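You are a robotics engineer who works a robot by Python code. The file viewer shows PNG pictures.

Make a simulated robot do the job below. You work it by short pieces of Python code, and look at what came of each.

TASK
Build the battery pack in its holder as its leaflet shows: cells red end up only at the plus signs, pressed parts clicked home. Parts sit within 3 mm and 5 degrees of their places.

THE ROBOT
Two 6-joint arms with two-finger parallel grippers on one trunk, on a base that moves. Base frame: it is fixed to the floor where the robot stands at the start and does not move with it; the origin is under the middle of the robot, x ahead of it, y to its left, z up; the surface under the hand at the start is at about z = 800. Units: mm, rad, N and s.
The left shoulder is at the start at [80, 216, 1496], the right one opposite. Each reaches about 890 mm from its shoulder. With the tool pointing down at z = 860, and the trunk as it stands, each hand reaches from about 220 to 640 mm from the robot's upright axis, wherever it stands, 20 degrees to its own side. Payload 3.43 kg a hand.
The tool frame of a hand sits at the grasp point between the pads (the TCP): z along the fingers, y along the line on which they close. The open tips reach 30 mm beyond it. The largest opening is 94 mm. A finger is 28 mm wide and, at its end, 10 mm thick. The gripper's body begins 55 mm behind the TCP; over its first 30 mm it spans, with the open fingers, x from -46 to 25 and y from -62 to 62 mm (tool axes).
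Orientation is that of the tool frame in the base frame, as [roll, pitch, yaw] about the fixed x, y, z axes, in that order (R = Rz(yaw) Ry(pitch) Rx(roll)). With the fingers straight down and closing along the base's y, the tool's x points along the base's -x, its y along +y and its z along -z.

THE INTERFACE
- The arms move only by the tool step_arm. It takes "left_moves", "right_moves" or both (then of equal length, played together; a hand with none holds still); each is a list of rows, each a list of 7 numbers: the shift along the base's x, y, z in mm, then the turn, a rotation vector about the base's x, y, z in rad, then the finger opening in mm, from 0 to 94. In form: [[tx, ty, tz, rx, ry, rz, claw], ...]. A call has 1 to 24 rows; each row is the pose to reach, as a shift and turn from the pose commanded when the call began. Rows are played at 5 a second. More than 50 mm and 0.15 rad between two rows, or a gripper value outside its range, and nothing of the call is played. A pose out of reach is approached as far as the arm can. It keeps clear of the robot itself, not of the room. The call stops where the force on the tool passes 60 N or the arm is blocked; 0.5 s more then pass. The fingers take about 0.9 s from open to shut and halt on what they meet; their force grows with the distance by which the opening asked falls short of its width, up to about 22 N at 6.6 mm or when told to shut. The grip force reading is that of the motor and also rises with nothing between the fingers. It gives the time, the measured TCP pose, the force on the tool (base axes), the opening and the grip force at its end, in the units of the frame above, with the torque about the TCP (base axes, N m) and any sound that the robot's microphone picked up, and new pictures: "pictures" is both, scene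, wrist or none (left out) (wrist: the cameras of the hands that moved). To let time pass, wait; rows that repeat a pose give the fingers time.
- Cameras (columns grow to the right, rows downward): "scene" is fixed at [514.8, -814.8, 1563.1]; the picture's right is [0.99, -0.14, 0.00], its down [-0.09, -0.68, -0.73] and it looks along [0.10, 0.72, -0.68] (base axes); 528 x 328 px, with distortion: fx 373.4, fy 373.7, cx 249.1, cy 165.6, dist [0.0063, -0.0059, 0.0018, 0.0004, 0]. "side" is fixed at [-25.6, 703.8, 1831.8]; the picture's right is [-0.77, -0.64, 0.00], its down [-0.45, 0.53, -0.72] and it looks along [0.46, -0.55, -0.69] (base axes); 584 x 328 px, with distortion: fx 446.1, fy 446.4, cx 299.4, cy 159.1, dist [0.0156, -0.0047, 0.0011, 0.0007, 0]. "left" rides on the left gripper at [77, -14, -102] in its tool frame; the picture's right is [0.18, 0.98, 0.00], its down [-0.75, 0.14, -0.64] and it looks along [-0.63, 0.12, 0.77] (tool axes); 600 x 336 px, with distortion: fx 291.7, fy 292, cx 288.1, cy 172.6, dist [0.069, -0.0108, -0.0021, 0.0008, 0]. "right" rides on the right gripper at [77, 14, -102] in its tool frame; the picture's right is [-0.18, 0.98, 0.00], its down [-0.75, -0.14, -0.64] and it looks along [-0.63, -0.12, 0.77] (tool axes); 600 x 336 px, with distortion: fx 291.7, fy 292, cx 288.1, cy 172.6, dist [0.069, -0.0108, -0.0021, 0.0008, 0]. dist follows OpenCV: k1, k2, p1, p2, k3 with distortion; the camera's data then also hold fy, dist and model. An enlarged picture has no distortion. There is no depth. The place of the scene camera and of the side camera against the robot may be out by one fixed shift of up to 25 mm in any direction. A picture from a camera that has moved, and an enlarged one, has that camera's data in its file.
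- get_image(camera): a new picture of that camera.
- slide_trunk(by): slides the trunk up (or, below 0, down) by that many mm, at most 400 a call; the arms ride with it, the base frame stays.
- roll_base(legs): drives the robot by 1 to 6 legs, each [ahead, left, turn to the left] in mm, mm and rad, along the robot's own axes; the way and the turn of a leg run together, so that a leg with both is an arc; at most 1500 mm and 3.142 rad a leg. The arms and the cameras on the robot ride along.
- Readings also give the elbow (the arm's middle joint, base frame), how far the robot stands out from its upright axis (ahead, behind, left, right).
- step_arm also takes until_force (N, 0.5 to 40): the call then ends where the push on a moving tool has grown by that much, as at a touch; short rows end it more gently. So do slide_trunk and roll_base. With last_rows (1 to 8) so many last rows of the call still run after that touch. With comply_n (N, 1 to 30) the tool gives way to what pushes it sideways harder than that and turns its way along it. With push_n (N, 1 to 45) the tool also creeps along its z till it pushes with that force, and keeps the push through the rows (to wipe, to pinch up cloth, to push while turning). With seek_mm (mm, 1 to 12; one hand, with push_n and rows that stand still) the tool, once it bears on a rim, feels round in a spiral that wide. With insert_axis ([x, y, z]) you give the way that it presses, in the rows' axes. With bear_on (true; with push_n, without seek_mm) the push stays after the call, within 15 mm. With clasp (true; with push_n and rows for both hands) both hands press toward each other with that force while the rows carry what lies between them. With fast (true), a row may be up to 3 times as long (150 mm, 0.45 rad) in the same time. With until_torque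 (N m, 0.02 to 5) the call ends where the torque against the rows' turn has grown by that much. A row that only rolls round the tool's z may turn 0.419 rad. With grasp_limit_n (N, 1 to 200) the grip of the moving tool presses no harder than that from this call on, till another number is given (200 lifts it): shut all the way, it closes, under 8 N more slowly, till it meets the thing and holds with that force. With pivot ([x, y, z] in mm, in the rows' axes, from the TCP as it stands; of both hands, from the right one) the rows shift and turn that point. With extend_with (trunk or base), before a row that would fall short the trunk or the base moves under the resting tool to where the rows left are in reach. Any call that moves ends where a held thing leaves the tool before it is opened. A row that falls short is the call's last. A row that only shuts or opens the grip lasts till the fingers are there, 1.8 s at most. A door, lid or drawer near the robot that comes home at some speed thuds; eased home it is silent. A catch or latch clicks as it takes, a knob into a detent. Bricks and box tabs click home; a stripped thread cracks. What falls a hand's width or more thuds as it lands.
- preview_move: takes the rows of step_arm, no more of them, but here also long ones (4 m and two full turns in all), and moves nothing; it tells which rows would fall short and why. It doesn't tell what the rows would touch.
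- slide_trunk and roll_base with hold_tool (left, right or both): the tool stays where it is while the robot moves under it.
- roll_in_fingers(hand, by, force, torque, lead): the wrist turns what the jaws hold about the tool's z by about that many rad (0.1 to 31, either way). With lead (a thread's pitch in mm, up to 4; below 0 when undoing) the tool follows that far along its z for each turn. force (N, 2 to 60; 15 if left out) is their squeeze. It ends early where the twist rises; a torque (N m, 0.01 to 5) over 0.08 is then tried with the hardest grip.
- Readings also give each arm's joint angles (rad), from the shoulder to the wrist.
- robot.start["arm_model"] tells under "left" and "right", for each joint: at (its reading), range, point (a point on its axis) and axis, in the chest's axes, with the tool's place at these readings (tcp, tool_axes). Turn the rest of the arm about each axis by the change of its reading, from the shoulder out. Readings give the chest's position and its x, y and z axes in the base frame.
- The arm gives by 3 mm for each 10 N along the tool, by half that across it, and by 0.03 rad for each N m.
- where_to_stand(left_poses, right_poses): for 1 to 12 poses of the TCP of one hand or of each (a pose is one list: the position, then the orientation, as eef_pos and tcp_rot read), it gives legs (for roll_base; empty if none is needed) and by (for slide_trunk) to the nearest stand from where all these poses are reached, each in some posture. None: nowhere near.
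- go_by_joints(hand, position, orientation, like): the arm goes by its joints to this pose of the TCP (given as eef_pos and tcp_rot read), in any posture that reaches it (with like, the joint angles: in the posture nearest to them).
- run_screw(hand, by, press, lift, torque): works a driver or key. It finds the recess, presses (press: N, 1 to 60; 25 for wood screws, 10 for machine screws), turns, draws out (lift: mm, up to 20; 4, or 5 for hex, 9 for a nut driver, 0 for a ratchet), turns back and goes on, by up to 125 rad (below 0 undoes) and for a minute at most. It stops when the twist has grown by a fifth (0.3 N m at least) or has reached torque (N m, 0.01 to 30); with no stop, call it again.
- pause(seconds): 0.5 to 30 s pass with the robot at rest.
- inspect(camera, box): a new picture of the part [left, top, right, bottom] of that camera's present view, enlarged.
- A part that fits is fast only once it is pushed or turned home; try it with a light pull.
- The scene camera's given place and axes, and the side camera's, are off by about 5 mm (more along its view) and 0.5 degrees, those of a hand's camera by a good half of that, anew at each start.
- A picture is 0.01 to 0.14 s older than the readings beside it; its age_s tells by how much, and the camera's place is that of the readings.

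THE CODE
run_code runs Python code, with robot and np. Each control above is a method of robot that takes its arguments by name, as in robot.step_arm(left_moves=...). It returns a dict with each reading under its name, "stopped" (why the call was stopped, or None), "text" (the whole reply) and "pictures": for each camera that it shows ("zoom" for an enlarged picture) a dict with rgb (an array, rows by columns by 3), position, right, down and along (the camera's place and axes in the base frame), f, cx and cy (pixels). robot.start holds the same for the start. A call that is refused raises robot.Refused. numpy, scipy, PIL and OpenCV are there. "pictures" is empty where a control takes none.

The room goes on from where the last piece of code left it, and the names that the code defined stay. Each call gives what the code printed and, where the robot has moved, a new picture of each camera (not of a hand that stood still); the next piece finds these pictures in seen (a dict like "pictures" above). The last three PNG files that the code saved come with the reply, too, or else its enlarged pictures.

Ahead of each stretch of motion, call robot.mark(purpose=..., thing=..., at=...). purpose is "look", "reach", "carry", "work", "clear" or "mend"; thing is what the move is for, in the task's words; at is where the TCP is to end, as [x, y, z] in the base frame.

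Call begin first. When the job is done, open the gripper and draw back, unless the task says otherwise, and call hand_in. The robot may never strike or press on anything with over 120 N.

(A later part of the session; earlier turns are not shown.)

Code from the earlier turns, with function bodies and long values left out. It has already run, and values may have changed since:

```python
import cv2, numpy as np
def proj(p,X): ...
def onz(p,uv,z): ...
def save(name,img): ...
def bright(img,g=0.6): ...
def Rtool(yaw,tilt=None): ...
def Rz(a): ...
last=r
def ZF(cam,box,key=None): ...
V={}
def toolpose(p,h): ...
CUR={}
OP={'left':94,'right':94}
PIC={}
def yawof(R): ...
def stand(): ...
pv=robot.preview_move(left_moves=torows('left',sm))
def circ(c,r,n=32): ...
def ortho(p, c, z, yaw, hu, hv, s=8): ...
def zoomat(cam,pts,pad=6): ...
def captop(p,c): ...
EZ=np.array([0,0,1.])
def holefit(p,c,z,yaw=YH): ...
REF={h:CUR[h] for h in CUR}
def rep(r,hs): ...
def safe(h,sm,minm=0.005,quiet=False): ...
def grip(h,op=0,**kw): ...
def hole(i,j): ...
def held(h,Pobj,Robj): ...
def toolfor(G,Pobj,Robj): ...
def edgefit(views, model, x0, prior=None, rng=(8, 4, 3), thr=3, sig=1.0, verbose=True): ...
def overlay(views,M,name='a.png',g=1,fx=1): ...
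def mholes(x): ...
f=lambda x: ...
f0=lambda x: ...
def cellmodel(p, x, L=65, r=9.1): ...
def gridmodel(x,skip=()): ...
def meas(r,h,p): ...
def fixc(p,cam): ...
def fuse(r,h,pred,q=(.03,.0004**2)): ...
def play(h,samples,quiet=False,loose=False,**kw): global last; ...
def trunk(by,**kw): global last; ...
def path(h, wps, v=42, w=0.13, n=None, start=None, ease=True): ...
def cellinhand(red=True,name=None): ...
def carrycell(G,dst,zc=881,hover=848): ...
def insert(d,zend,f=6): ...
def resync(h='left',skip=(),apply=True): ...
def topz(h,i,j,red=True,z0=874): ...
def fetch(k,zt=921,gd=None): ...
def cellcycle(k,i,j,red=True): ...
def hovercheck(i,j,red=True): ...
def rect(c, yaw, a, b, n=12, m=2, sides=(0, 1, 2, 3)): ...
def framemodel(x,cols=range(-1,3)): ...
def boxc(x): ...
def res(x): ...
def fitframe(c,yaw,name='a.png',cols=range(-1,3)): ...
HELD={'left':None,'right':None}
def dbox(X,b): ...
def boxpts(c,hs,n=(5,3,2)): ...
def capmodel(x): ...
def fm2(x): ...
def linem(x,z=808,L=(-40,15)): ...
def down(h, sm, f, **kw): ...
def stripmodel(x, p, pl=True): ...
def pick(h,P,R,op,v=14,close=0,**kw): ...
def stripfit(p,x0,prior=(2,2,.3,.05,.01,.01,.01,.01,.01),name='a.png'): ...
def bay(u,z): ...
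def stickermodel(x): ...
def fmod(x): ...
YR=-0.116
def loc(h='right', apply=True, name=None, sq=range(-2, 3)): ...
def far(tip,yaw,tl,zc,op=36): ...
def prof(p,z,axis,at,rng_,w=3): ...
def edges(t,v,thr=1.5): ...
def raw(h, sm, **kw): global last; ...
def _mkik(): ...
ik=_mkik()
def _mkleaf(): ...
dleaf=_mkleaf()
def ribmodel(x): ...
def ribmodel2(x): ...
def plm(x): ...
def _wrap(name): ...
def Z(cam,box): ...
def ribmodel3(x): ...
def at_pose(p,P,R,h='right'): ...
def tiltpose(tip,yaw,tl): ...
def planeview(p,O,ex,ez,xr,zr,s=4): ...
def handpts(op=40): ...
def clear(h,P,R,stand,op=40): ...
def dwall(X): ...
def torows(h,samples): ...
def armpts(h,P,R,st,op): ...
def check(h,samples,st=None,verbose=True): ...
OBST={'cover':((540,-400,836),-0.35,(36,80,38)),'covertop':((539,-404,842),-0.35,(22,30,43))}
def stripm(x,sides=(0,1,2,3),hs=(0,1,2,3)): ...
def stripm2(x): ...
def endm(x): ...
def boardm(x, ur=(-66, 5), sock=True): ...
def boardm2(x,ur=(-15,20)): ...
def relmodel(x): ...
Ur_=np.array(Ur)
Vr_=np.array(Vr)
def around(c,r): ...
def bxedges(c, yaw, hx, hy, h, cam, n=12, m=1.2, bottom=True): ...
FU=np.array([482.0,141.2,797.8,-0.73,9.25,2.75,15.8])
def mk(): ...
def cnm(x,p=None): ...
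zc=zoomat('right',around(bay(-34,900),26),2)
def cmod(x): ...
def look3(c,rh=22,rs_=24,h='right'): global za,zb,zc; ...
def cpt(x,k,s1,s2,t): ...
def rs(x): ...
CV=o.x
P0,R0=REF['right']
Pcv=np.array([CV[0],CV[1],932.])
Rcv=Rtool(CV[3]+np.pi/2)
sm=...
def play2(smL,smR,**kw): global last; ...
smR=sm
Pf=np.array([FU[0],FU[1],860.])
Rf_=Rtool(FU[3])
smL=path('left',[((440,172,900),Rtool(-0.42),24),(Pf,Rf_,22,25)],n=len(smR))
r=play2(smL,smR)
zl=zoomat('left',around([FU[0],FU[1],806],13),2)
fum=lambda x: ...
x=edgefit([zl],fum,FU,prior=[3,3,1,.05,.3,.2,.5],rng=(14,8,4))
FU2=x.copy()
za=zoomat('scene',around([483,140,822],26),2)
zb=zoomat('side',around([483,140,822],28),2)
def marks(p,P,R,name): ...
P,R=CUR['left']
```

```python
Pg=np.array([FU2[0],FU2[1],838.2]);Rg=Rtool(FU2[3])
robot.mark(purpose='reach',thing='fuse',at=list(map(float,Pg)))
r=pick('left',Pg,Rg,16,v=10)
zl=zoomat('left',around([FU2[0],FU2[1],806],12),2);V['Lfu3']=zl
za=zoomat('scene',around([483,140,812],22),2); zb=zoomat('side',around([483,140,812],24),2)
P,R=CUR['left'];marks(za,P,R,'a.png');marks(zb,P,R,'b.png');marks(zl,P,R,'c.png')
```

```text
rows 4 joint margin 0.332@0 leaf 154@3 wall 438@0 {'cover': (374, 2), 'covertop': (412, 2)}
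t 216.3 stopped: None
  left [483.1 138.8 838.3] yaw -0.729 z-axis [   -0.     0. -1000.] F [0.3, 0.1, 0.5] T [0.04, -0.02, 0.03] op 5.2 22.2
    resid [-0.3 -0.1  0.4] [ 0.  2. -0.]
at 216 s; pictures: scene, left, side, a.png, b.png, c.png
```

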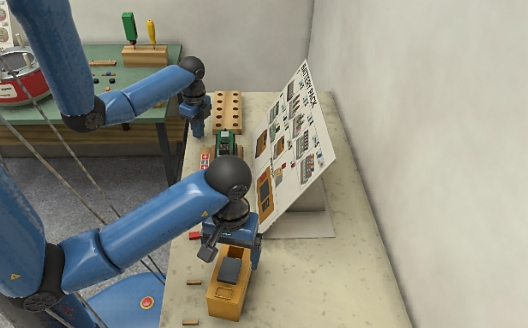

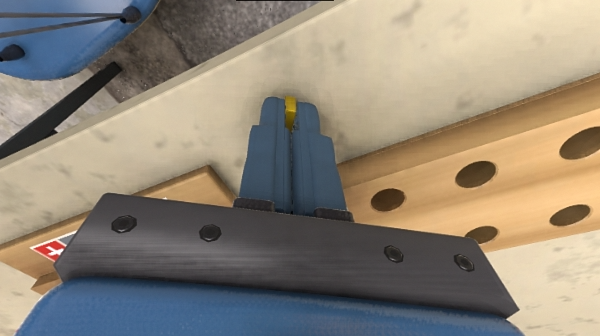

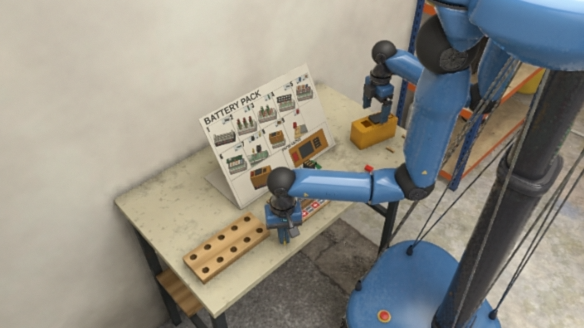

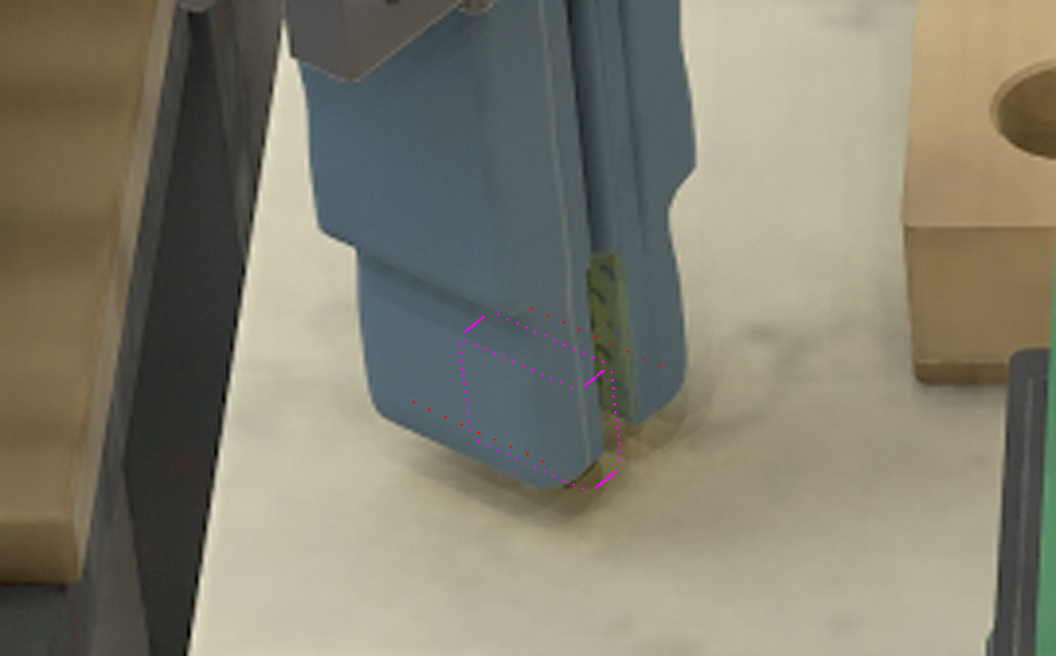

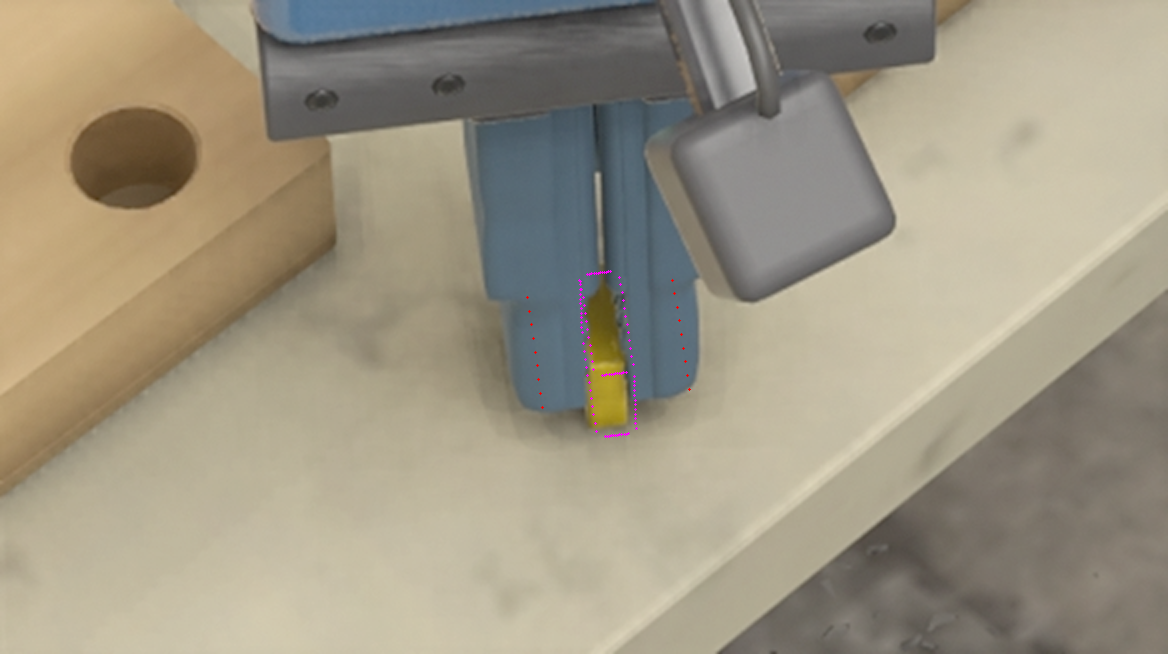

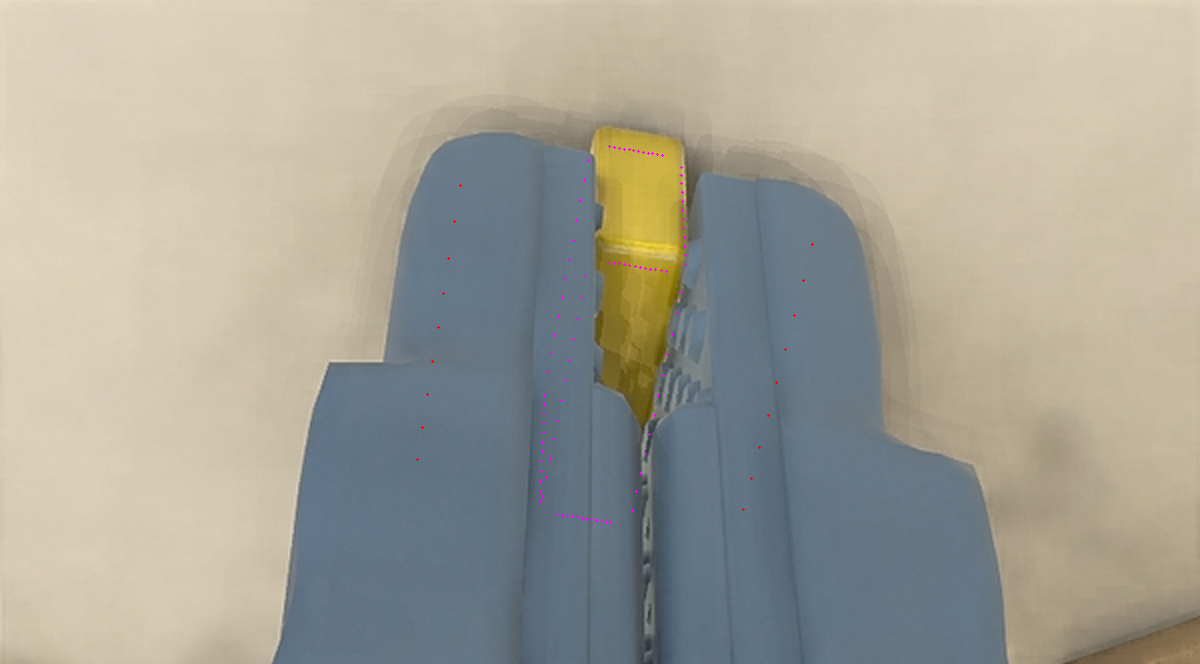

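```python
x=edgefit([zl],lambda x:[(np.array(x[:3])+np.linspace(a_,b_,10)@Rz(FU2[3]).T,0) for a_,b_ in (([-9.25,-1.8,0],[-9.25,1.8,0]),([-9.25,-1.8,15.6],[-9.25,1.8,15.6]),([-9.25,2.9,2],[-9.25,2.9,13]))],FU2[:3]-np.r_[Rz(FU2[3])[:2,0]*1.0,0],prior=[2,2,.3],rng=(6,4))
Gf=held('left',x[:3],Rz(yawof(CUR['left'][1])));print(Gf[0])
HELD['left']=boxpts(Gf[0]-[0,0,8],(9.3,3,8))
Ph,Rh=toolfor(Gf,[558.2,-22.6,903],Rz(-0.112));print(Ph)
P0,R0=REF['left']
OBST['pack']=((558.4,-22.45,844.5),YR,(28,72,47));OBST['conn']=((554.2,-58.2,900),YR,(15,12,15.5));OBST['grey']=((562.6,13.3,895),YR,(12,11,8.5))
sm=path('left',[(P0+[0,-2,28],R0,0,22),((497,70,918),Rtool(-0.5),0),((525,-5,943),Rtool(-0.2),0),(Ph,Rh,0,22)])
check('left',sm)
for s in sm: print(s[0].round(0),round(yawof(s[1]),2))
```

```text
fit [478.687, 141.617, 806.276] n 30 med 0.23
[ 5.15 -0.88 32.04]
[563.43 -22.3  935.04]
rows 9 joint margin 0.039@6 leaf 110@8 wall 341@8 {'cover': (269, 8), 'covertop': (324, 8), 'pack': (11, 8), 'conn': (12, 7), 'grey': (11, 6)}
[483. 138. 851.] -0.73
[484. 134. 873.] -0.7
[489. 104. 899.] -0.59
[498.  68. 919.] -0.49
[507.  32. 933.] -0.37
[520.   2. 942.] -0.25
[535. -13. 943.] -0.17
[554. -21. 939.] -0.13
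[563. -22. 935.] -0.11
at 216 s; pictures: none, as the robot has not moved
```

```python
q0=onz(zl,np.array([641,129])/2-.25,797.8)[0];q1=onz(zl,np.array([640,245])/2-.25,813.4)[0]
e=Rz(FU2[3])[:,0];print(q0+9.25*e,q1+9.25*e)
c=(q0+q1)/2+9.25*e;c[2]=797.8
Gf=held('left',c,Rz(yawof(CUR['left'][1])));print(Gf[0])
HELD['left']=boxpts(Gf[0]-[0,0,8],(9.3,3,8))
Ph,Rh=toolfor(Gf,[558.2,-22.6,903],Rz(-0.112));print(Ph)
sm=path('left',[(P0+[0,-2,28],R0,0,22),((497,70,918),Rtool(-0.5),0),((525,-5,944),Rtool(-0.2),0),(Ph,Rh,0,22)])
safe('left',sm)
robot.mark(purpose='carry',thing='fuse',at=[float(Ph[0]),float(Ph[1]),932.0])
r=play('left',sm)
def look3(c,rh=22,rs_=24,h='right',fx=1):
    global zc,za,zb
    zc=zoomat(h,around(c,rh),2);za=zoomat('scene',around(c,rs_),2); zb=zoomat('side',around(c,rs_+4),2)
    for n,p,g in(('a.png',zc,.7),('b.png',za,.6),('c.png',zb,.6)): save(n,cv2.resize(bright(p['rgb'],g),None,fx=fx,fy=fx,interpolation=cv2.INTER_CUBIC))
look3(bay(0,900),15,20,'left',2)
```

```text
[482.14 139.93 797.8 ] [482.07 139.76 813.4 ]
[ 1.42  0.08 40.52]
[559.62 -22.83 943.52]
rows 9 joint margin 0.035@6 leaf 118@8 wall 345@8 {'cover': (272, 7), 'covertop': (326, 8), 'pack': (11, 8), 'conn': (11, 8), 'grey': (12, 6)}
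t 218.5 stopped: None
  left [559.6 -22.8 943.4] yaw -0.113 z-axis [   -1.    -1. -1000.] F [-0.2, 0.9, -0.7] T [0.0, 0.01, -0.03] op 5.2 22.4
    resid [-0.1 -0.1 -0.5] [-1.  3. -5.]
at 219 s; pictures: scene, left, side, a.png, b.png, c.png
```

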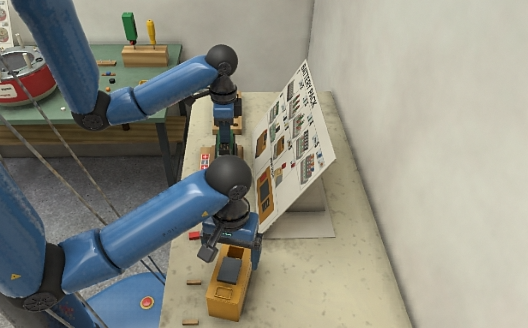

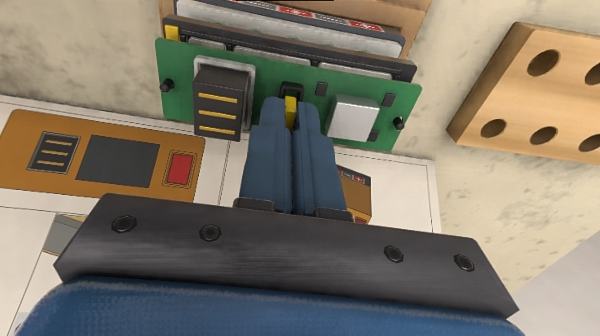

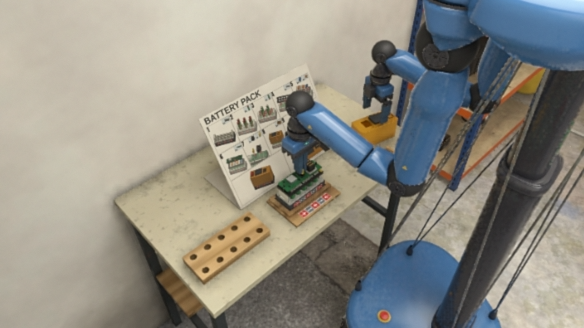

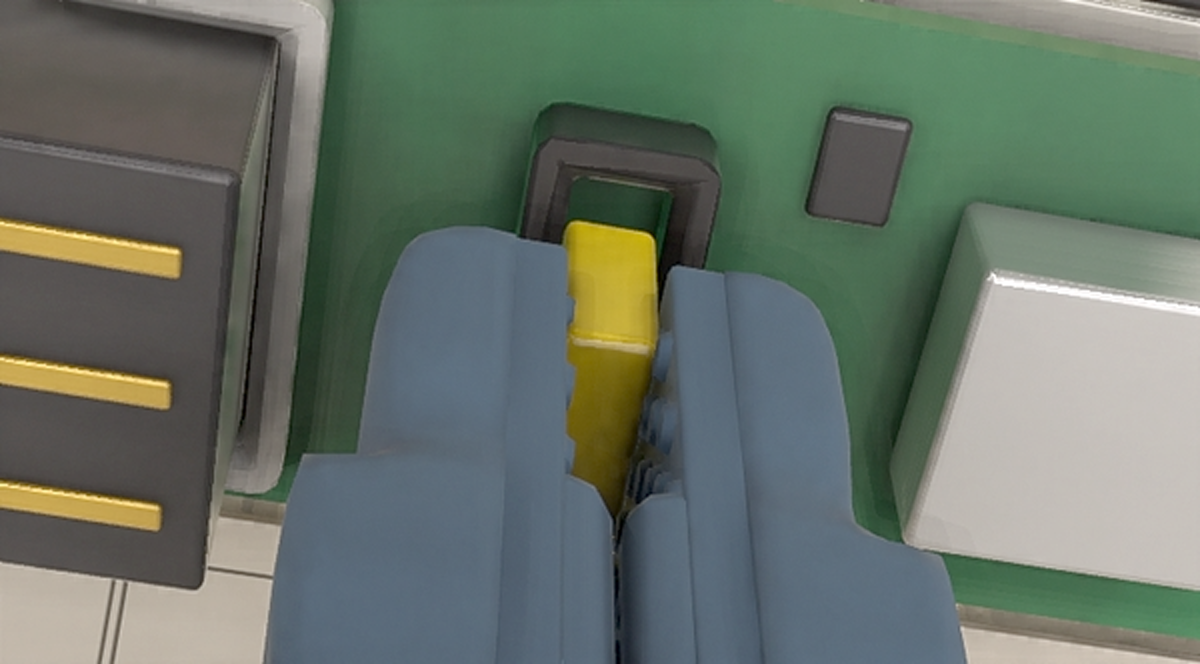

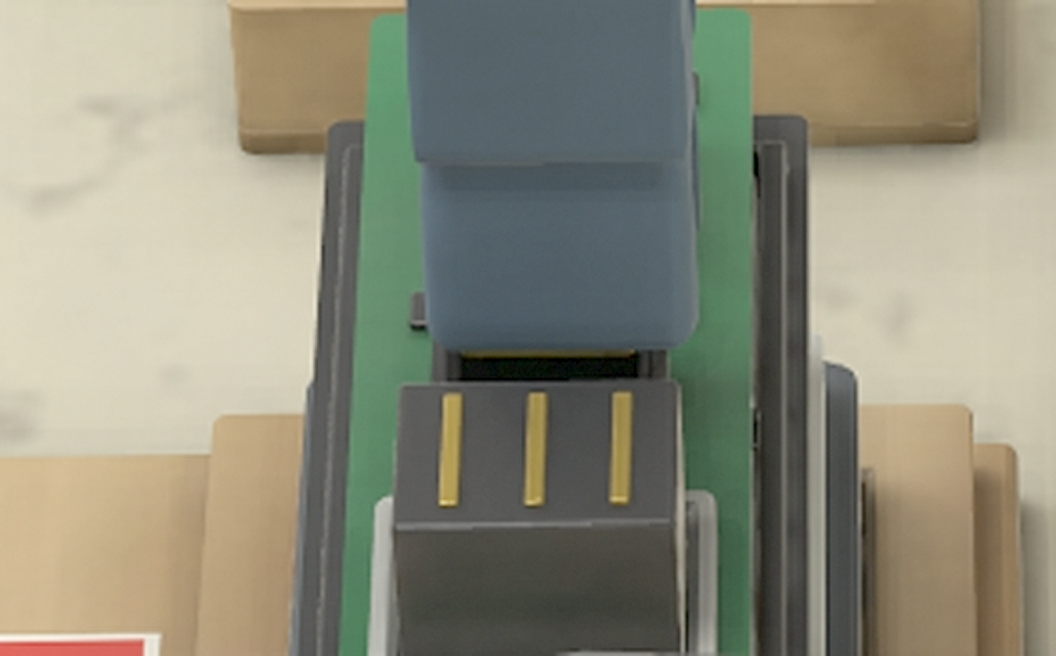

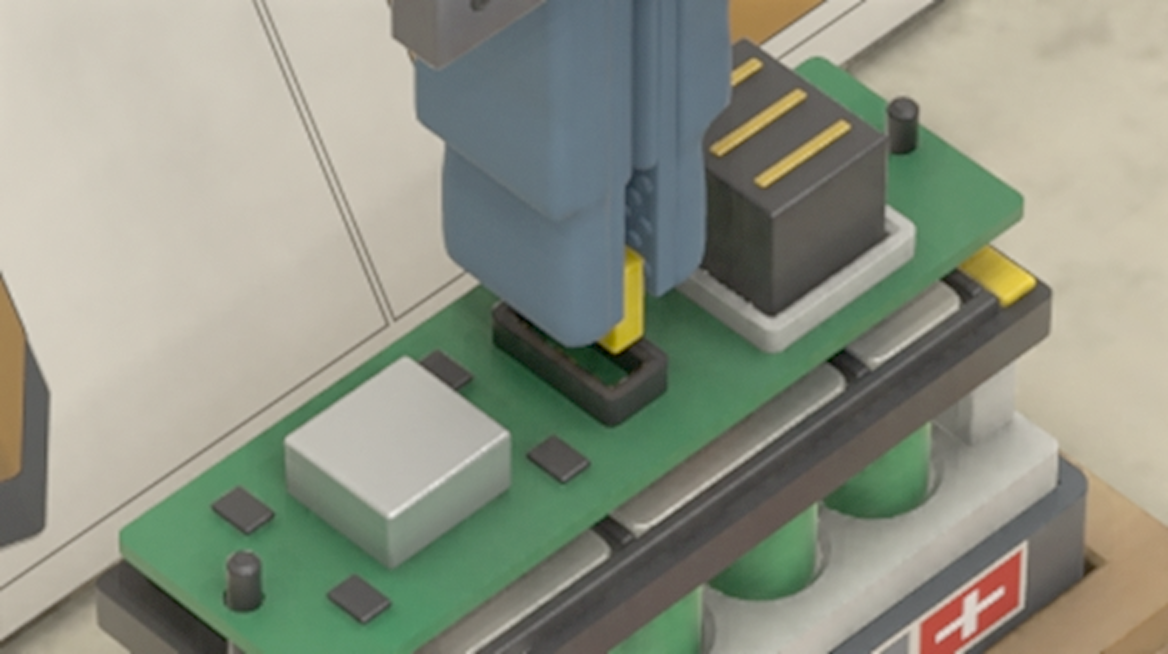

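```python
g=lambda uv,z:onz(zc,np.array(uv)/2-.25,z)[0]
fb=g((611,224),902.9)+9.25*Vr_; ft=g((612,340),918.5)+9.25*Vr_
s0=g((628,111),891.4)+12.5*Vr_; s1=g((621,179),895.6)+9.6*Vr_
for nm,q in(('foot',s0),('inner',s1)): print(nm,q,[(round((f_-q)@Vr_,2),round((f_-q)@Ur_,2)) for f_ in(fb,ft)])
print(g((573,176),895.6)-g((671,188),895.6), g((567,221),902.9)-g((655,233),902.9))
# board edge direction in this view
pl=PIC['left'];zz=zoomat('left',np.array([bay(u,891)+s*24*Vr_ for u in(-75,75) for s in(-1,1)]),2)
bm=lambda x:[(np.array(x[:3])+np.linspace(a_,b_,16)@Rz(x[3]).T,0) for a_,b_ in (([-22,-66,-2.8],[-22,66,-2.8]),([22,-68,0],[22,-52,0]),([22,52,0],[22,68,0]),([-18,71,0],[18,71,0]),([-18,-71,0],[18,-71,0]))]
x=edgefit([zz],bm,[558.2,-22.6,891.4,-.112],prior=[2,2,1,.02],rng=(6,4,3));overlay([zz],bm(x),'a.png',.7,2)
```

```text
foot [558.54 -21.98 891.4 ] [(np.float64(-0.26), np.float64(-0.68)), (np.float64(-0.15), np.float64(-0.71))]
inner [558.68 -21.93 895.6 ] [(np.float64(-0.4), np.float64(-0.75)), (np.float64(-0.29), np.float64(-0.78))]
[-0.39 -6.67  0.  ] [-0.43 -5.78  0.  ]
fit [558.768, -21.829, 891.884, -0.104] n 74 med 0.2
at 219 s; pictures: a.png
```

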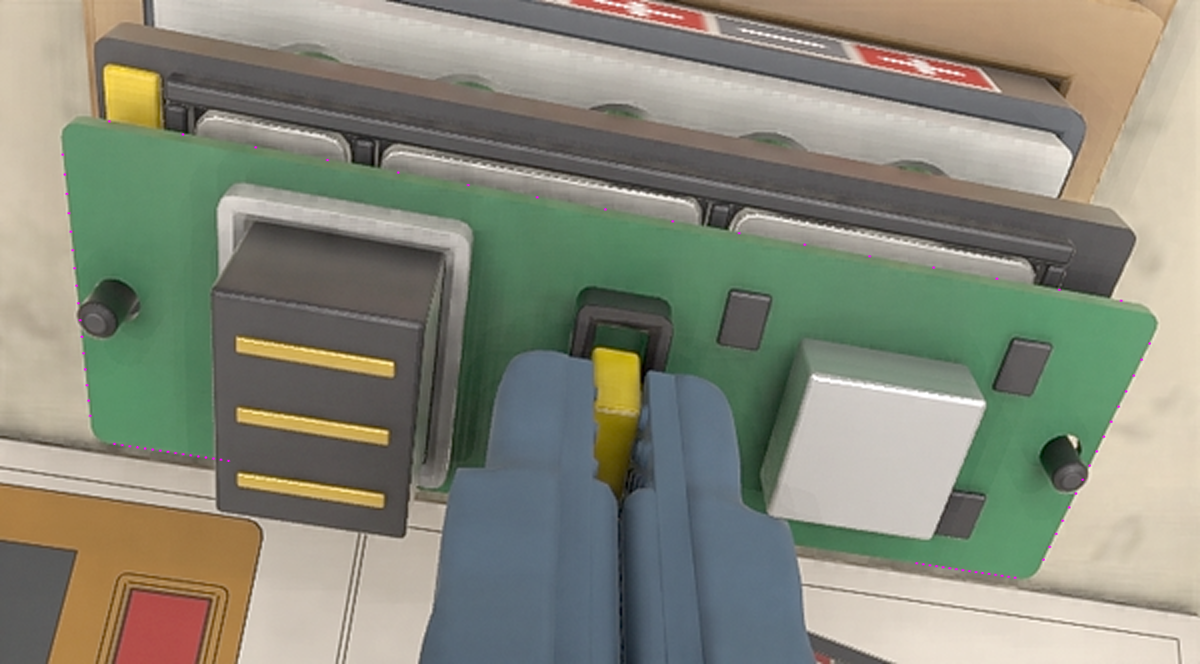

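```python
P0,R0=REF['left']
P1=P0+0.15*Vr_+0.75*Ur_;R1=Rz(0.006)@R0
robot.mark(purpose='carry',thing='fuse',at=[float(P1[0]),float(P1[1]),932.2])
sm=[(P1-EZ*d,R1,0) for d in (2,4.5,6.5,8.5,10.5,12,13.5)]
r=down('left',sm,4)
look3(bay(0,897),15,20,'left',1)
```

```text
t 220.5 stopped: stopped in row 7 (left hand): the force on the tool changed by as much as was asked; the commanded pose now lies on the row's line, as far along as the tool got
  left [559.9 -22.5 933.8] yaw -0.108 z-axis [   -1.    -3. -1000.] F [-0.5, 0.4, 0.5] T [0.01, 0.03, -0.05] op 5.2 21.8
    heard: snap
    stopped in row 7 (left hand): the force on the tool changed by as much as was asked; the commanded pose now lies on the row's line, as far along as the tool got
    resid [ 0.1 -0.4  3.9] [-2. -0. -1.]
at 221 s; pictures: scene, left, side, a.png, b.png, c.png
```

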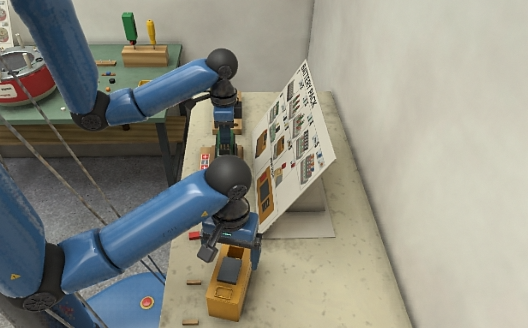

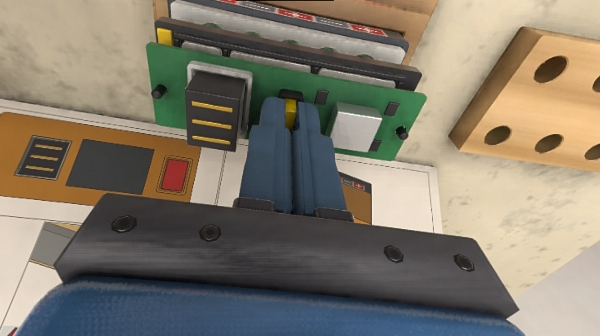

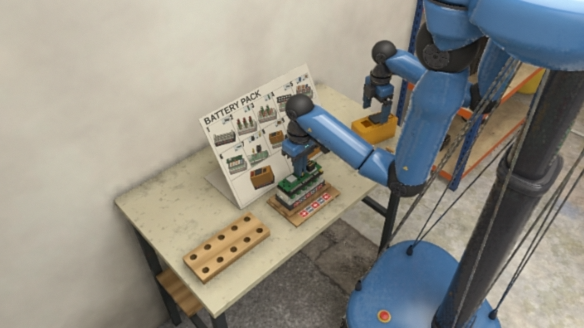

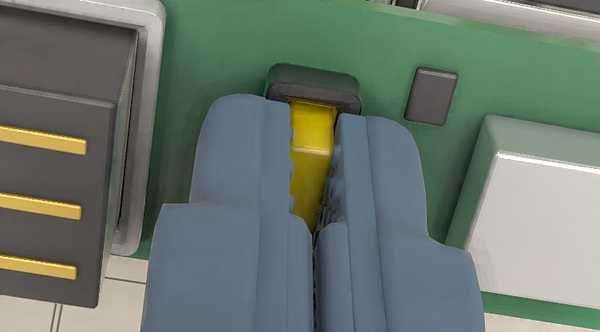

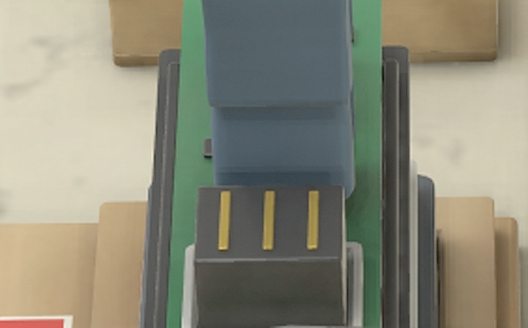

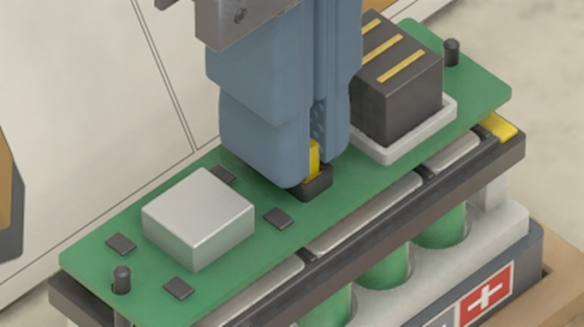

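```python
st=stand();print(st)
HELD['left']=None
def seg_d(X,a,b):
    d=b-a;t=np.clip((X-a)@d/(d@d),0,1);return np.linalg.norm(X-a-t[:,None]*d,axis=1)
sidep=zb['position'];tg=[bay(u,z)+s*34*Vr_ for u in(-78,0,78) for z in(825,920) for s in(-1,1)]
# right arm with cover over the holder
for up in (40,55,70,80):
    st2=(st[0],st[1],st[2],st[3]+up)
    print(up,[round(armpts('right',np.array(p),Rtool(yw),st2,66)[0],3) for p,yw in(((539,-396,890+up),1.21),((539,-396,985),1.0),((545,-300,990),.3),((550,-200,990),-.8),((558,-22,990),-1.687),((558,-22,900),-1.687))])
up=60;st2=(st[0],st[1],st[2],st[3]+up)
_,XR,rR=armpts('right',np.array([558,-22,985.]),Rtool(-1.687),st2,66)
res=[]
for x_ in range(240,580,20):
    for y_ in range(40,420,20):
        for z_ in (900,940):
            a0=armpts('left',np.array([x_,y_,z_*1.]),Rtool(-.1),st,14)
            if a0 is None or a0[0]<.03: continue
            m,X,rr=armpts('left',np.array([x_,y_,z_+up*1.]),Rtool(-.1),st2,14)
            occ=min((seg_d(X,sidep,t)-rr).min() for t in tg)
            dr=(np.linalg.norm(X[:,None]-XR[None],axis=2)-rr[:,None]-rR[None]).min()
            if dr>50 and occ>-5: res.append((round(np.hypot(x_-560,y_+22)),x_,y_,z_,round(occ),round(dr),round(a0[0],2)))
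print(sorted(res)[:25])
```

```text
(155.9, -270.6, 0.002, 1423.1)
40 [np.float64(0.207), np.float64(0.032), np.float64(0.028), np.float64(0.075), np.float64(0.316), np.float64(0.349)]
55 [np.float64(0.207), np.float64(0.08), np.float64(0.075), np.float64(0.12), np.float64(0.349), np.float64(0.349)]
Traceback (most recent call last):
  File "code150", line 9, in <module>
    print(up,[round(armpts('right',np.array(p),Rtool(yw),st2,66)[0],3) for p,yw in(((539,-396,890+up),1.21),((539,-396,985),1.0),((545,-300,990),.3),((550,-200,990),-.8),((558,-22,990),-1.687),((558,-22,900),-1.687))])
                    ~~~~~~~~~~~~~~~~~~~~~~~~~~~~~~~~~~~~~~~~~~~~^^^
TypeError: 'NoneType' object is not subscriptable
at 221 s; pictures: none, as the robot has not moved
```

```python
def mg(h,p,yw,s,op=66):
    a=armpts(h,np.array(p,float),Rtool(yw),s,op);return None if a is None else round(float(a[0]),3)
for up in (50,60,70,75,80):
    st2=(st[0],st[1],st[2],st[3]+up)
    print(up,[mg('right',p,yw,st2) for p,yw in(((539,-396,895+up),1.21),((539,-396,1000),1.0),((545,-300,1005),.3),((550,-200,1018),-.8),((555,-120,1020),-1.5),((558,-22,1020),-1.687),((558,-22,930),-1.687),((558,-22,920),-1.687),((558,-22,910),-1.687),((456,-265,835),-1.57),((565,37,950),-1.687))], [round(ik('right',np.array([558,-22,z]),Rtool(-1.687),st2)['D']) for z in (930,) if ik('right',np.array([558,-22,z]),Rtool(-1.687),st2)])
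```

```text
50 [0.191, 0.015, 0.013, 0.022, 0.093, 0.255, 0.349, 0.349, 0.349, 0.537, None] [658]
60 [0.191, 0.048, 0.044, 0.051, 0.122, 0.285, 0.349, 0.349, 0.349, 0.569, None] [664]
70 [0.191, 0.08, 0.075, 0.081, 0.151, 0.316, 0.349, 0.349, 0.349, 0.602, None] [669]
75 [0.191, 0.096, 0.091, 0.096, 0.166, 0.331, 0.349, 0.349, None, 0.618, None] [671]
80 [0.191, 0.112, 0.106, 0.111, 0.18, 0.347, 0.349, 0.349, None, 0.635, None] [674]
at 221 s; pictures: none, as the robot has not moved
```

```python
up=65;st2=(st[0],st[1],st[2],st[3]+up)
print([[mg('right',(565.2,36.3,z),-1.687,(st[0],st[1],st[2],st[3]+u_)) for z in(940,950,970)] for u_ in(-20,0,20,40,65)])
print([mg('left',p,yw,st2,40) for p,yw in(((456,-265,835),-1.57),((456,-265,835),0),((565.2,36.3,950),-.116),((565.2,36.3,950),-1.687))])
_,XR,rR=armpts('right',np.array([558,-22,1018.]),Rtool(-1.687),st2,66)
_,XR2,rR2=armpts('right',np.array([558,-22,930.]),Rtool(-1.687),st2,66);XR=np.vstack([XR,XR2]);rR=np.r_[rR,rR2]
res=[]
for x_ in range(240,660,20):
    for y_ in range(40,420,20):
        for z_ in (900,940):
            a0=armpts('left',np.array([x_,y_,z_*1.]),Rtool(-.1),st,14)
            if a0 is None or a0[0]<.03 or (dleaf(a0[1])-a0[2]).min()<30: continue
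            m,X,rr=armpts('left',np.array([x_,y_,z_+up*1.]),Rtool(-.1),st2,14)
            occ=min((seg_d(X,sidep,t)-rr).min() for t in tg)
            dr=(np.linalg.norm(X[:,None]-XR[None],axis=2)-rr[:,None]-rR[None]).min()
            if dr>40 and occ>-15: res.append((round(np.hypot(x_-560,y_+22)),x_,y_,z_,round(occ),round(dr),round(float(a0[0]),2)))
print(sorted(res)[:30])
```

```text
[[0.305, 0.305, 0.305], [0.305, 0.305, 0.305], [None, None, 0.305], [None, None, None], [None, None, None]]
[0.586, 0.586, 0.225, 0.225]
[(153, 420, 40, 940, 0, 51, 0.1), (158, 460, 100, 940, -7, 54, 0.05), (162, 420, 60, 940, -9, 58, 0.09), (163, 480, 120, 940, -11, 48, 0.05), (172, 400, 40, 940, -3, 70, 0.12), (173, 420, 80, 940, -14, 70, 0.08), (190, 380, 40, 900, 0, 89, 0.27), (190, 380, 40, 940, 4, 90, 0.14), (198, 380, 60, 900, -11, 93, 0.26), (198, 380, 60, 940, -11, 94, 0.12), (209, 360, 40, 900, 4, 109, 0.29), (209, 360, 40, 940, 1, 109, 0.16), (216, 360, 60, 900, 4, 112, 0.28), (216, 360, 60, 940, 4, 113, 0.14), (225, 360, 80, 900, -9, 119, 0.26), (225, 360, 80, 940, -5, 120, 0.12), (229, 340, 40, 900, 17, 129, 0.27), (229, 340, 40, 940, 19, 129, 0.15), (235, 340, 60, 900, 9, 132, 0.29), (235, 340, 60, 940, 5, 132, 0.17), (242, 340, 80, 900, 4, 137, 0.28), (242, 340, 80, 940, 7, 138, 0.14), (248, 320, 40, 900, 33, 148, 0.25), (248, 320, 40, 940, 33, 148, 0.12), (252, 340, 100, 900, -8, 140, 0.25), (252, 340, 100, 940, -2, 140, 0.12), (254, 320, 60, 900, 26, 145, 0.27), (254, 320, 60, 940, 23, 145, 0.15), (261, 320, 80, 900, 14, 137, 0.29), (261, 320, 80, 940, 10, 138, 0.16)]
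at 221 s; pictures: none, as the robot has not moved
```

```python
P0,R0=REF['left']
robot.mark(purpose='work',thing='fuse',at=[float(P0[0]),float(P0[1]),932.5])
r=raw('left',[(P0-EZ*d,R0,0) for d in (2.5,5,7,8)])
look3(bay(0,897),15,20,'left',1)
robot.mark(purpose='clear',thing='fuse',at=[370.,40.,938.])
r=raw('left',[(P0-EZ*4,R0,0),(P0-EZ*.5,R0,0),(P0-EZ*.5,R0,14)])
assert r['left_opening']>12
Pp=np.array([370,40,938.])
sm=path('left',[(P0+EZ*11-3*Vr_,R0,14,10),(P0+EZ*13-50*Vr_,R0,18),(Pp,Rtool(-.11),26)])
check('left',sm)
for s in sm: print(s[0].round(0),round(s[2]))
```

```text
t 221.4 stopped: None
  left [559.7 -22.5 933.8] yaw -0.108 z-axis [    1.    -1. -1000.] F [-2.0, 1.7, 17.3] T [0.01, 0.12, -0.01] op 5.2 21.7
t 222.6 stopped: None
  left [560.5 -22.4 932.9] yaw -0.108 z-axis [   -1.    -1. -1000.] F [0.0, 0.1, 0.3] T [0.0, 0.0, 0.01] op 13.9 0.0
rows 7 joint margin 0.027@1 leaf 117@0 wall 346@0 {'cover': (272, 0), 'covertop': (325, 0), 'pack': (20, 0), 'conn': (7, 1), 'grey': (11, 0)}
[559. -22. 941.] 14
[545. -21. 946.] 16
[501. -15. 947.] 19
[462.  -4. 946.] 21
[424.  11. 944.] 23
[386.  30. 940.] 25
[370.  40. 938.] 26
at 223 s; pictures: scene, left, side, a.png, b.png, c.png
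```

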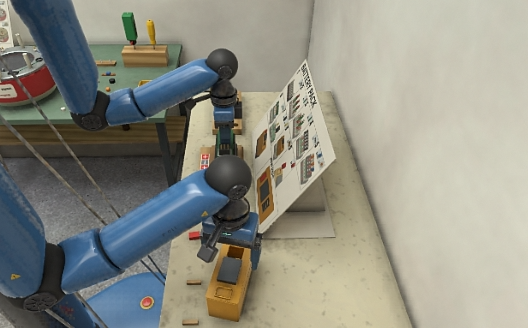

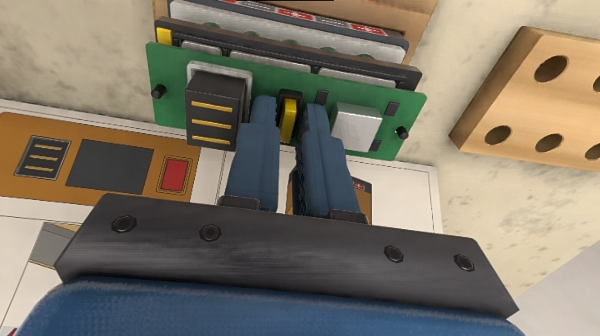

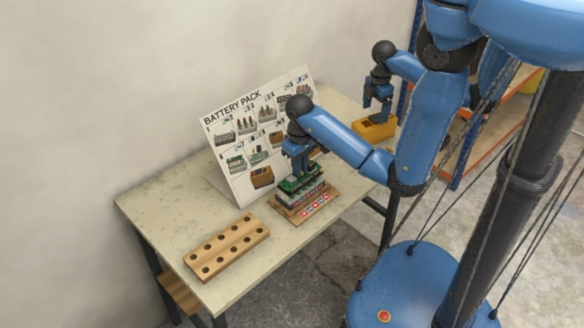

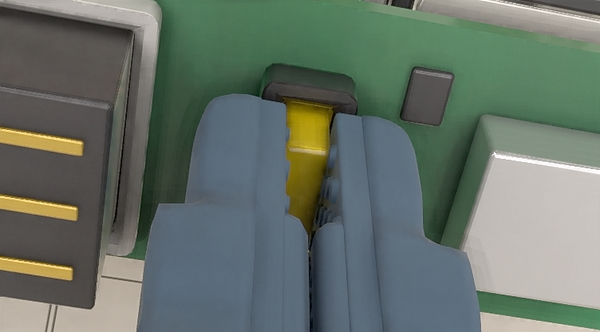

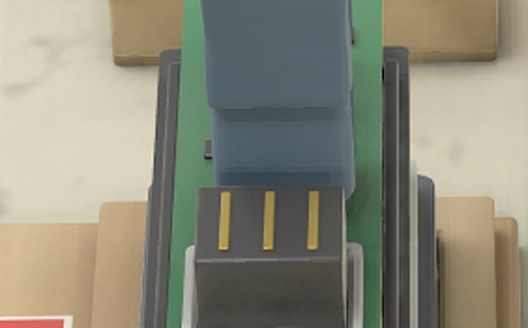

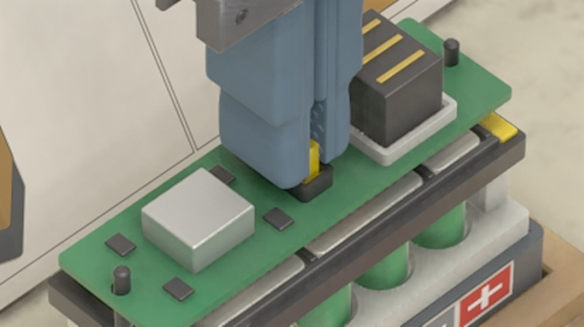

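```python
sm=path('left',[(P0+EZ*11-3*Vr_,R0,14,10),(P0+EZ*13-50*Vr_,R0,14),(Pp,Rtool(-.11),14)])
check('left',sm)
pv=robot.preview_move(left_moves=torows('left',sm));assert 'every row is in reach' in pv['text'],pv['text']
r=play('left',sm)
pk=np.array([bay(u,z)+s*45*Vr_ for u in(-90,90) for z in (810,920) for s in(-1,1)])
zb=zoomat('side',pk,2);V['Dfin']=zb
za=zoomat('scene',pk,2);V['Sfin']=za
save('a.png',cv2.resize(bright(zb['rgb'],.7),None,fx=2,fy=2,interpolation=cv2.INTER_CUBIC))
pr=fixc(robot.get_image(camera='right')['pictures']['right'],'right');PIC['right']=pr
zc=ZF('right',[130,0,470,210]);V['Rcv2']=zc
def cvm(x):
    c=np.array(x[:3]);R=Rz(x[3]);L=lambda a,b,n=14:c+np.linspace(a,b,n)@R.T
    A,B,H=x[4],x[5],0
    M=[L([s*A,-50,-.5],[s*A,68,-.5],24) for s in(-1,1)]+[L([-A+5,B,-.5],[A-5,B,-.5])]
    M+=[L([s*x[6],x[7]-x[8]+2,0],[s*x[6],x[7]+x[8]-2,0]) for s in(-1,1)]+[L([-x[6]+2,x[7]+x[8],0],[x[6]-2,x[7]+x[8],0])]
    M+=[L([s*19.6,-36,9.4],[s*19.6,12,9.4]) for s in(-1,1)]+[L([-17,14.25,9.4],[17,14.25,9.4]),L([-17,-38.55,0],[17,-38.55,0])]
    return [(m,0) for m in M]
x=edgefit([zc],cvm,[CV[0],CV[1],877.1,CV[3],32.45,75.2,16.6,35.6,13.4],prior=[3,3,1,.03,.5,.5,.5,.5,.5],rng=(8,5,3));overlay([zc],cvm(x),'b.png',.7,2)
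```

```text
rows 7 joint margin 0.027@1 leaf 117@0 wall 346@0 {'cover': (272, 0), 'covertop': (325, 0), 'pack': (20, 0), 'conn': (7, 0), 'grey': (11, 0)}
Traceback (most recent call last):
  File "code154", line 3, in <module>
    pv=robot.preview_move(left_moves=torows('left',sm));assert 'every row is in reach' in pv['text'],pv['text']
                                                               ^^^^^^^^^^^^^^^^^^^^^^^^^^^^^^^^^^^^^
AssertionError: left hand would fall short: row 6, 7 (row 6: the arm would meet the robot's body; short by 34.0 mm and 0.0 rad; no clear posture reaches the last pose from here; it does with the base 0.0 mm ahead and 100.0 to the left; it does with the tool turned by [0.209, 0.157, 0.0] rad about the base axes; with extend_with the robot looks for a place from which the rows are in reach)
at 223 s; pictures: scene, side
```

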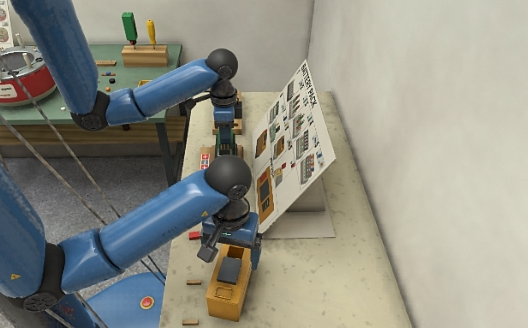

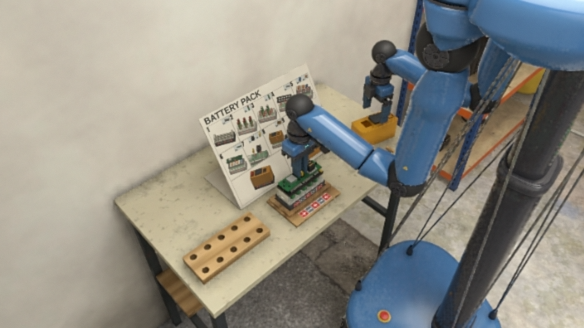

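```python
ok=[]
for d,x_,y_,z_,occ,dr,m in sorted(res):
    if z_!=940 and x_>430: continue
    s=path('left',[(P0+EZ*11-3*Vr_,R0,14,10),(P0+EZ*13-50*Vr_,R0,14),((x_,y_,z_),Rtool(-.11),14)])
    pv=robot.preview_move(left_moves=torows('left',s))
    if 'every row is in reach' in pv['text']: ok.append((d,x_,y_,z_,occ,dr,m))
    if len(ok)>14: break
print(ok)
```

```text
[(158, 460, 100, 940, -7, 54, 0.05), (163, 480, 120, 940, -11, 48, 0.05), (390, 640, 360, 940, -15, 116, 0.39), (410, 640, 380, 940, -2, 125, 0.45), (426, 620, 400, 940, -8, 139, 0.46), (430, 640, 400, 940, 18, 140, 0.53)]
at 223 s; pictures: scene, side
```

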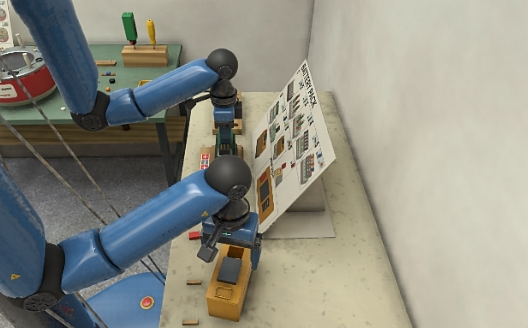

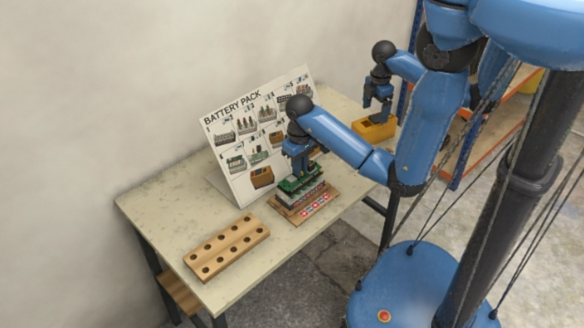

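```python
Pp=np.array([458,108,938.])
sm=path('left',[(P0+EZ*11-3*Vr_,R0,14,10),(P0+EZ*13-46*Vr_+4*Ur_,R0,14),(Pp,Rtool(-.11),14)])
check('left',sm)
for s in sm: print(s[0].round(0),round(s[2]))
pv=robot.preview_move(left_moves=torows('left',sm));assert 'every row is in reach' in pv['text'],pv['text']
robot.mark(purpose='clear',thing='fuse',at=list(map(float,Pp)))
r=play('left',sm)
pk=np.array([bay(u,z)+s*45*Vr_ for u in(-90,90) for z in (810,920) for s in(-1,1)])
zb=zoomat('side',pk,2);V['Dfin']=zb
za=zoomat('scene',pk,2);V['Sfin']=za
save('a.png',cv2.resize(bright(zb['rgb'],.7),None,fx=2,fy=2,interpolation=cv2.INTER_CUBIC))
pr=fixc(robot.get_image(camera='right')['pictures']['right'],'right');PIC['right']=pr
zc=ZF('right',[130,0,470,210]);V['Rcv2']=zc
def cvm(x):
    c=np.array(x[:3]);R=Rz(x[3]);L=lambda a,b,n=14:c+np.linspace(a,b,n)@R.T
    A,B,H=x[4],x[5],0
    M=[L([s*A,-50,-.5],[s*A,68,-.5],24) for s in(-1,1)]+[L([-A+5,B,-.5],[A-5,B,-.5])]
    M+=[L([s*x[6],x[7]-x[8]+2,0],[s*x[6],x[7]+x[8]-2,0]) for s in(-1,1)]+[L([-x[6]+2,x[7]+x[8],0],[x[6]-2,x[7]+x[8],0])]
    M+=[L([s*19.6,-36,9.4],[s*19.6,12,9.4]) for s in(-1,1)]+[L([-17,14.25,9.4],[17,14.25,9.4]),L([-17,-38.55,0],[17,-38.55,0])]
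    return [(m,0) for m in M]
x=edgefit([zc],cvm,[CV[0],CV[1],877.1,CV[3],32.45,75.2,16.6,35.6,13.4],prior=[3,3,1,.03,.5,.5,.5,.5,.5],rng=(8,5,3));overlay([zc],cvm(x),'b.png',.7,2)
```

```text
rows 7 joint margin 0.028@2 leaf 117@0 wall 346@0 {'cover': (271, 0), 'covertop': (325, 0), 'pack': (19, 0), 'conn': (7, 0), 'grey': (11, 0)}
[559. -22. 941.] 14
[548. -20. 946.] 14
[510. -10. 947.] 14
[487.  11. 946.] 14
[468.  46. 944.] 14
[459.  89. 940.] 14
[458. 108. 938.] 14
t 224.5 stopped: None
  left [458.  108.  937.3] yaw -0.110 z-axis [   -0.    -1. -1000.] F [-0.2, -0.8, -0.9] T [0.01, 0.02, -0.03] op 13.9 0.0
    resid [ 0.1  0.1 -2.1] [-5.  1.  1.]
fit [536.384, -396.486, 877.916, -0.362, 32.496, 74.501, 16.258, 35.228, 13.079] n 166 med 0.25
at 224 s; pictures: scene, left, side, a.png, b.png
```

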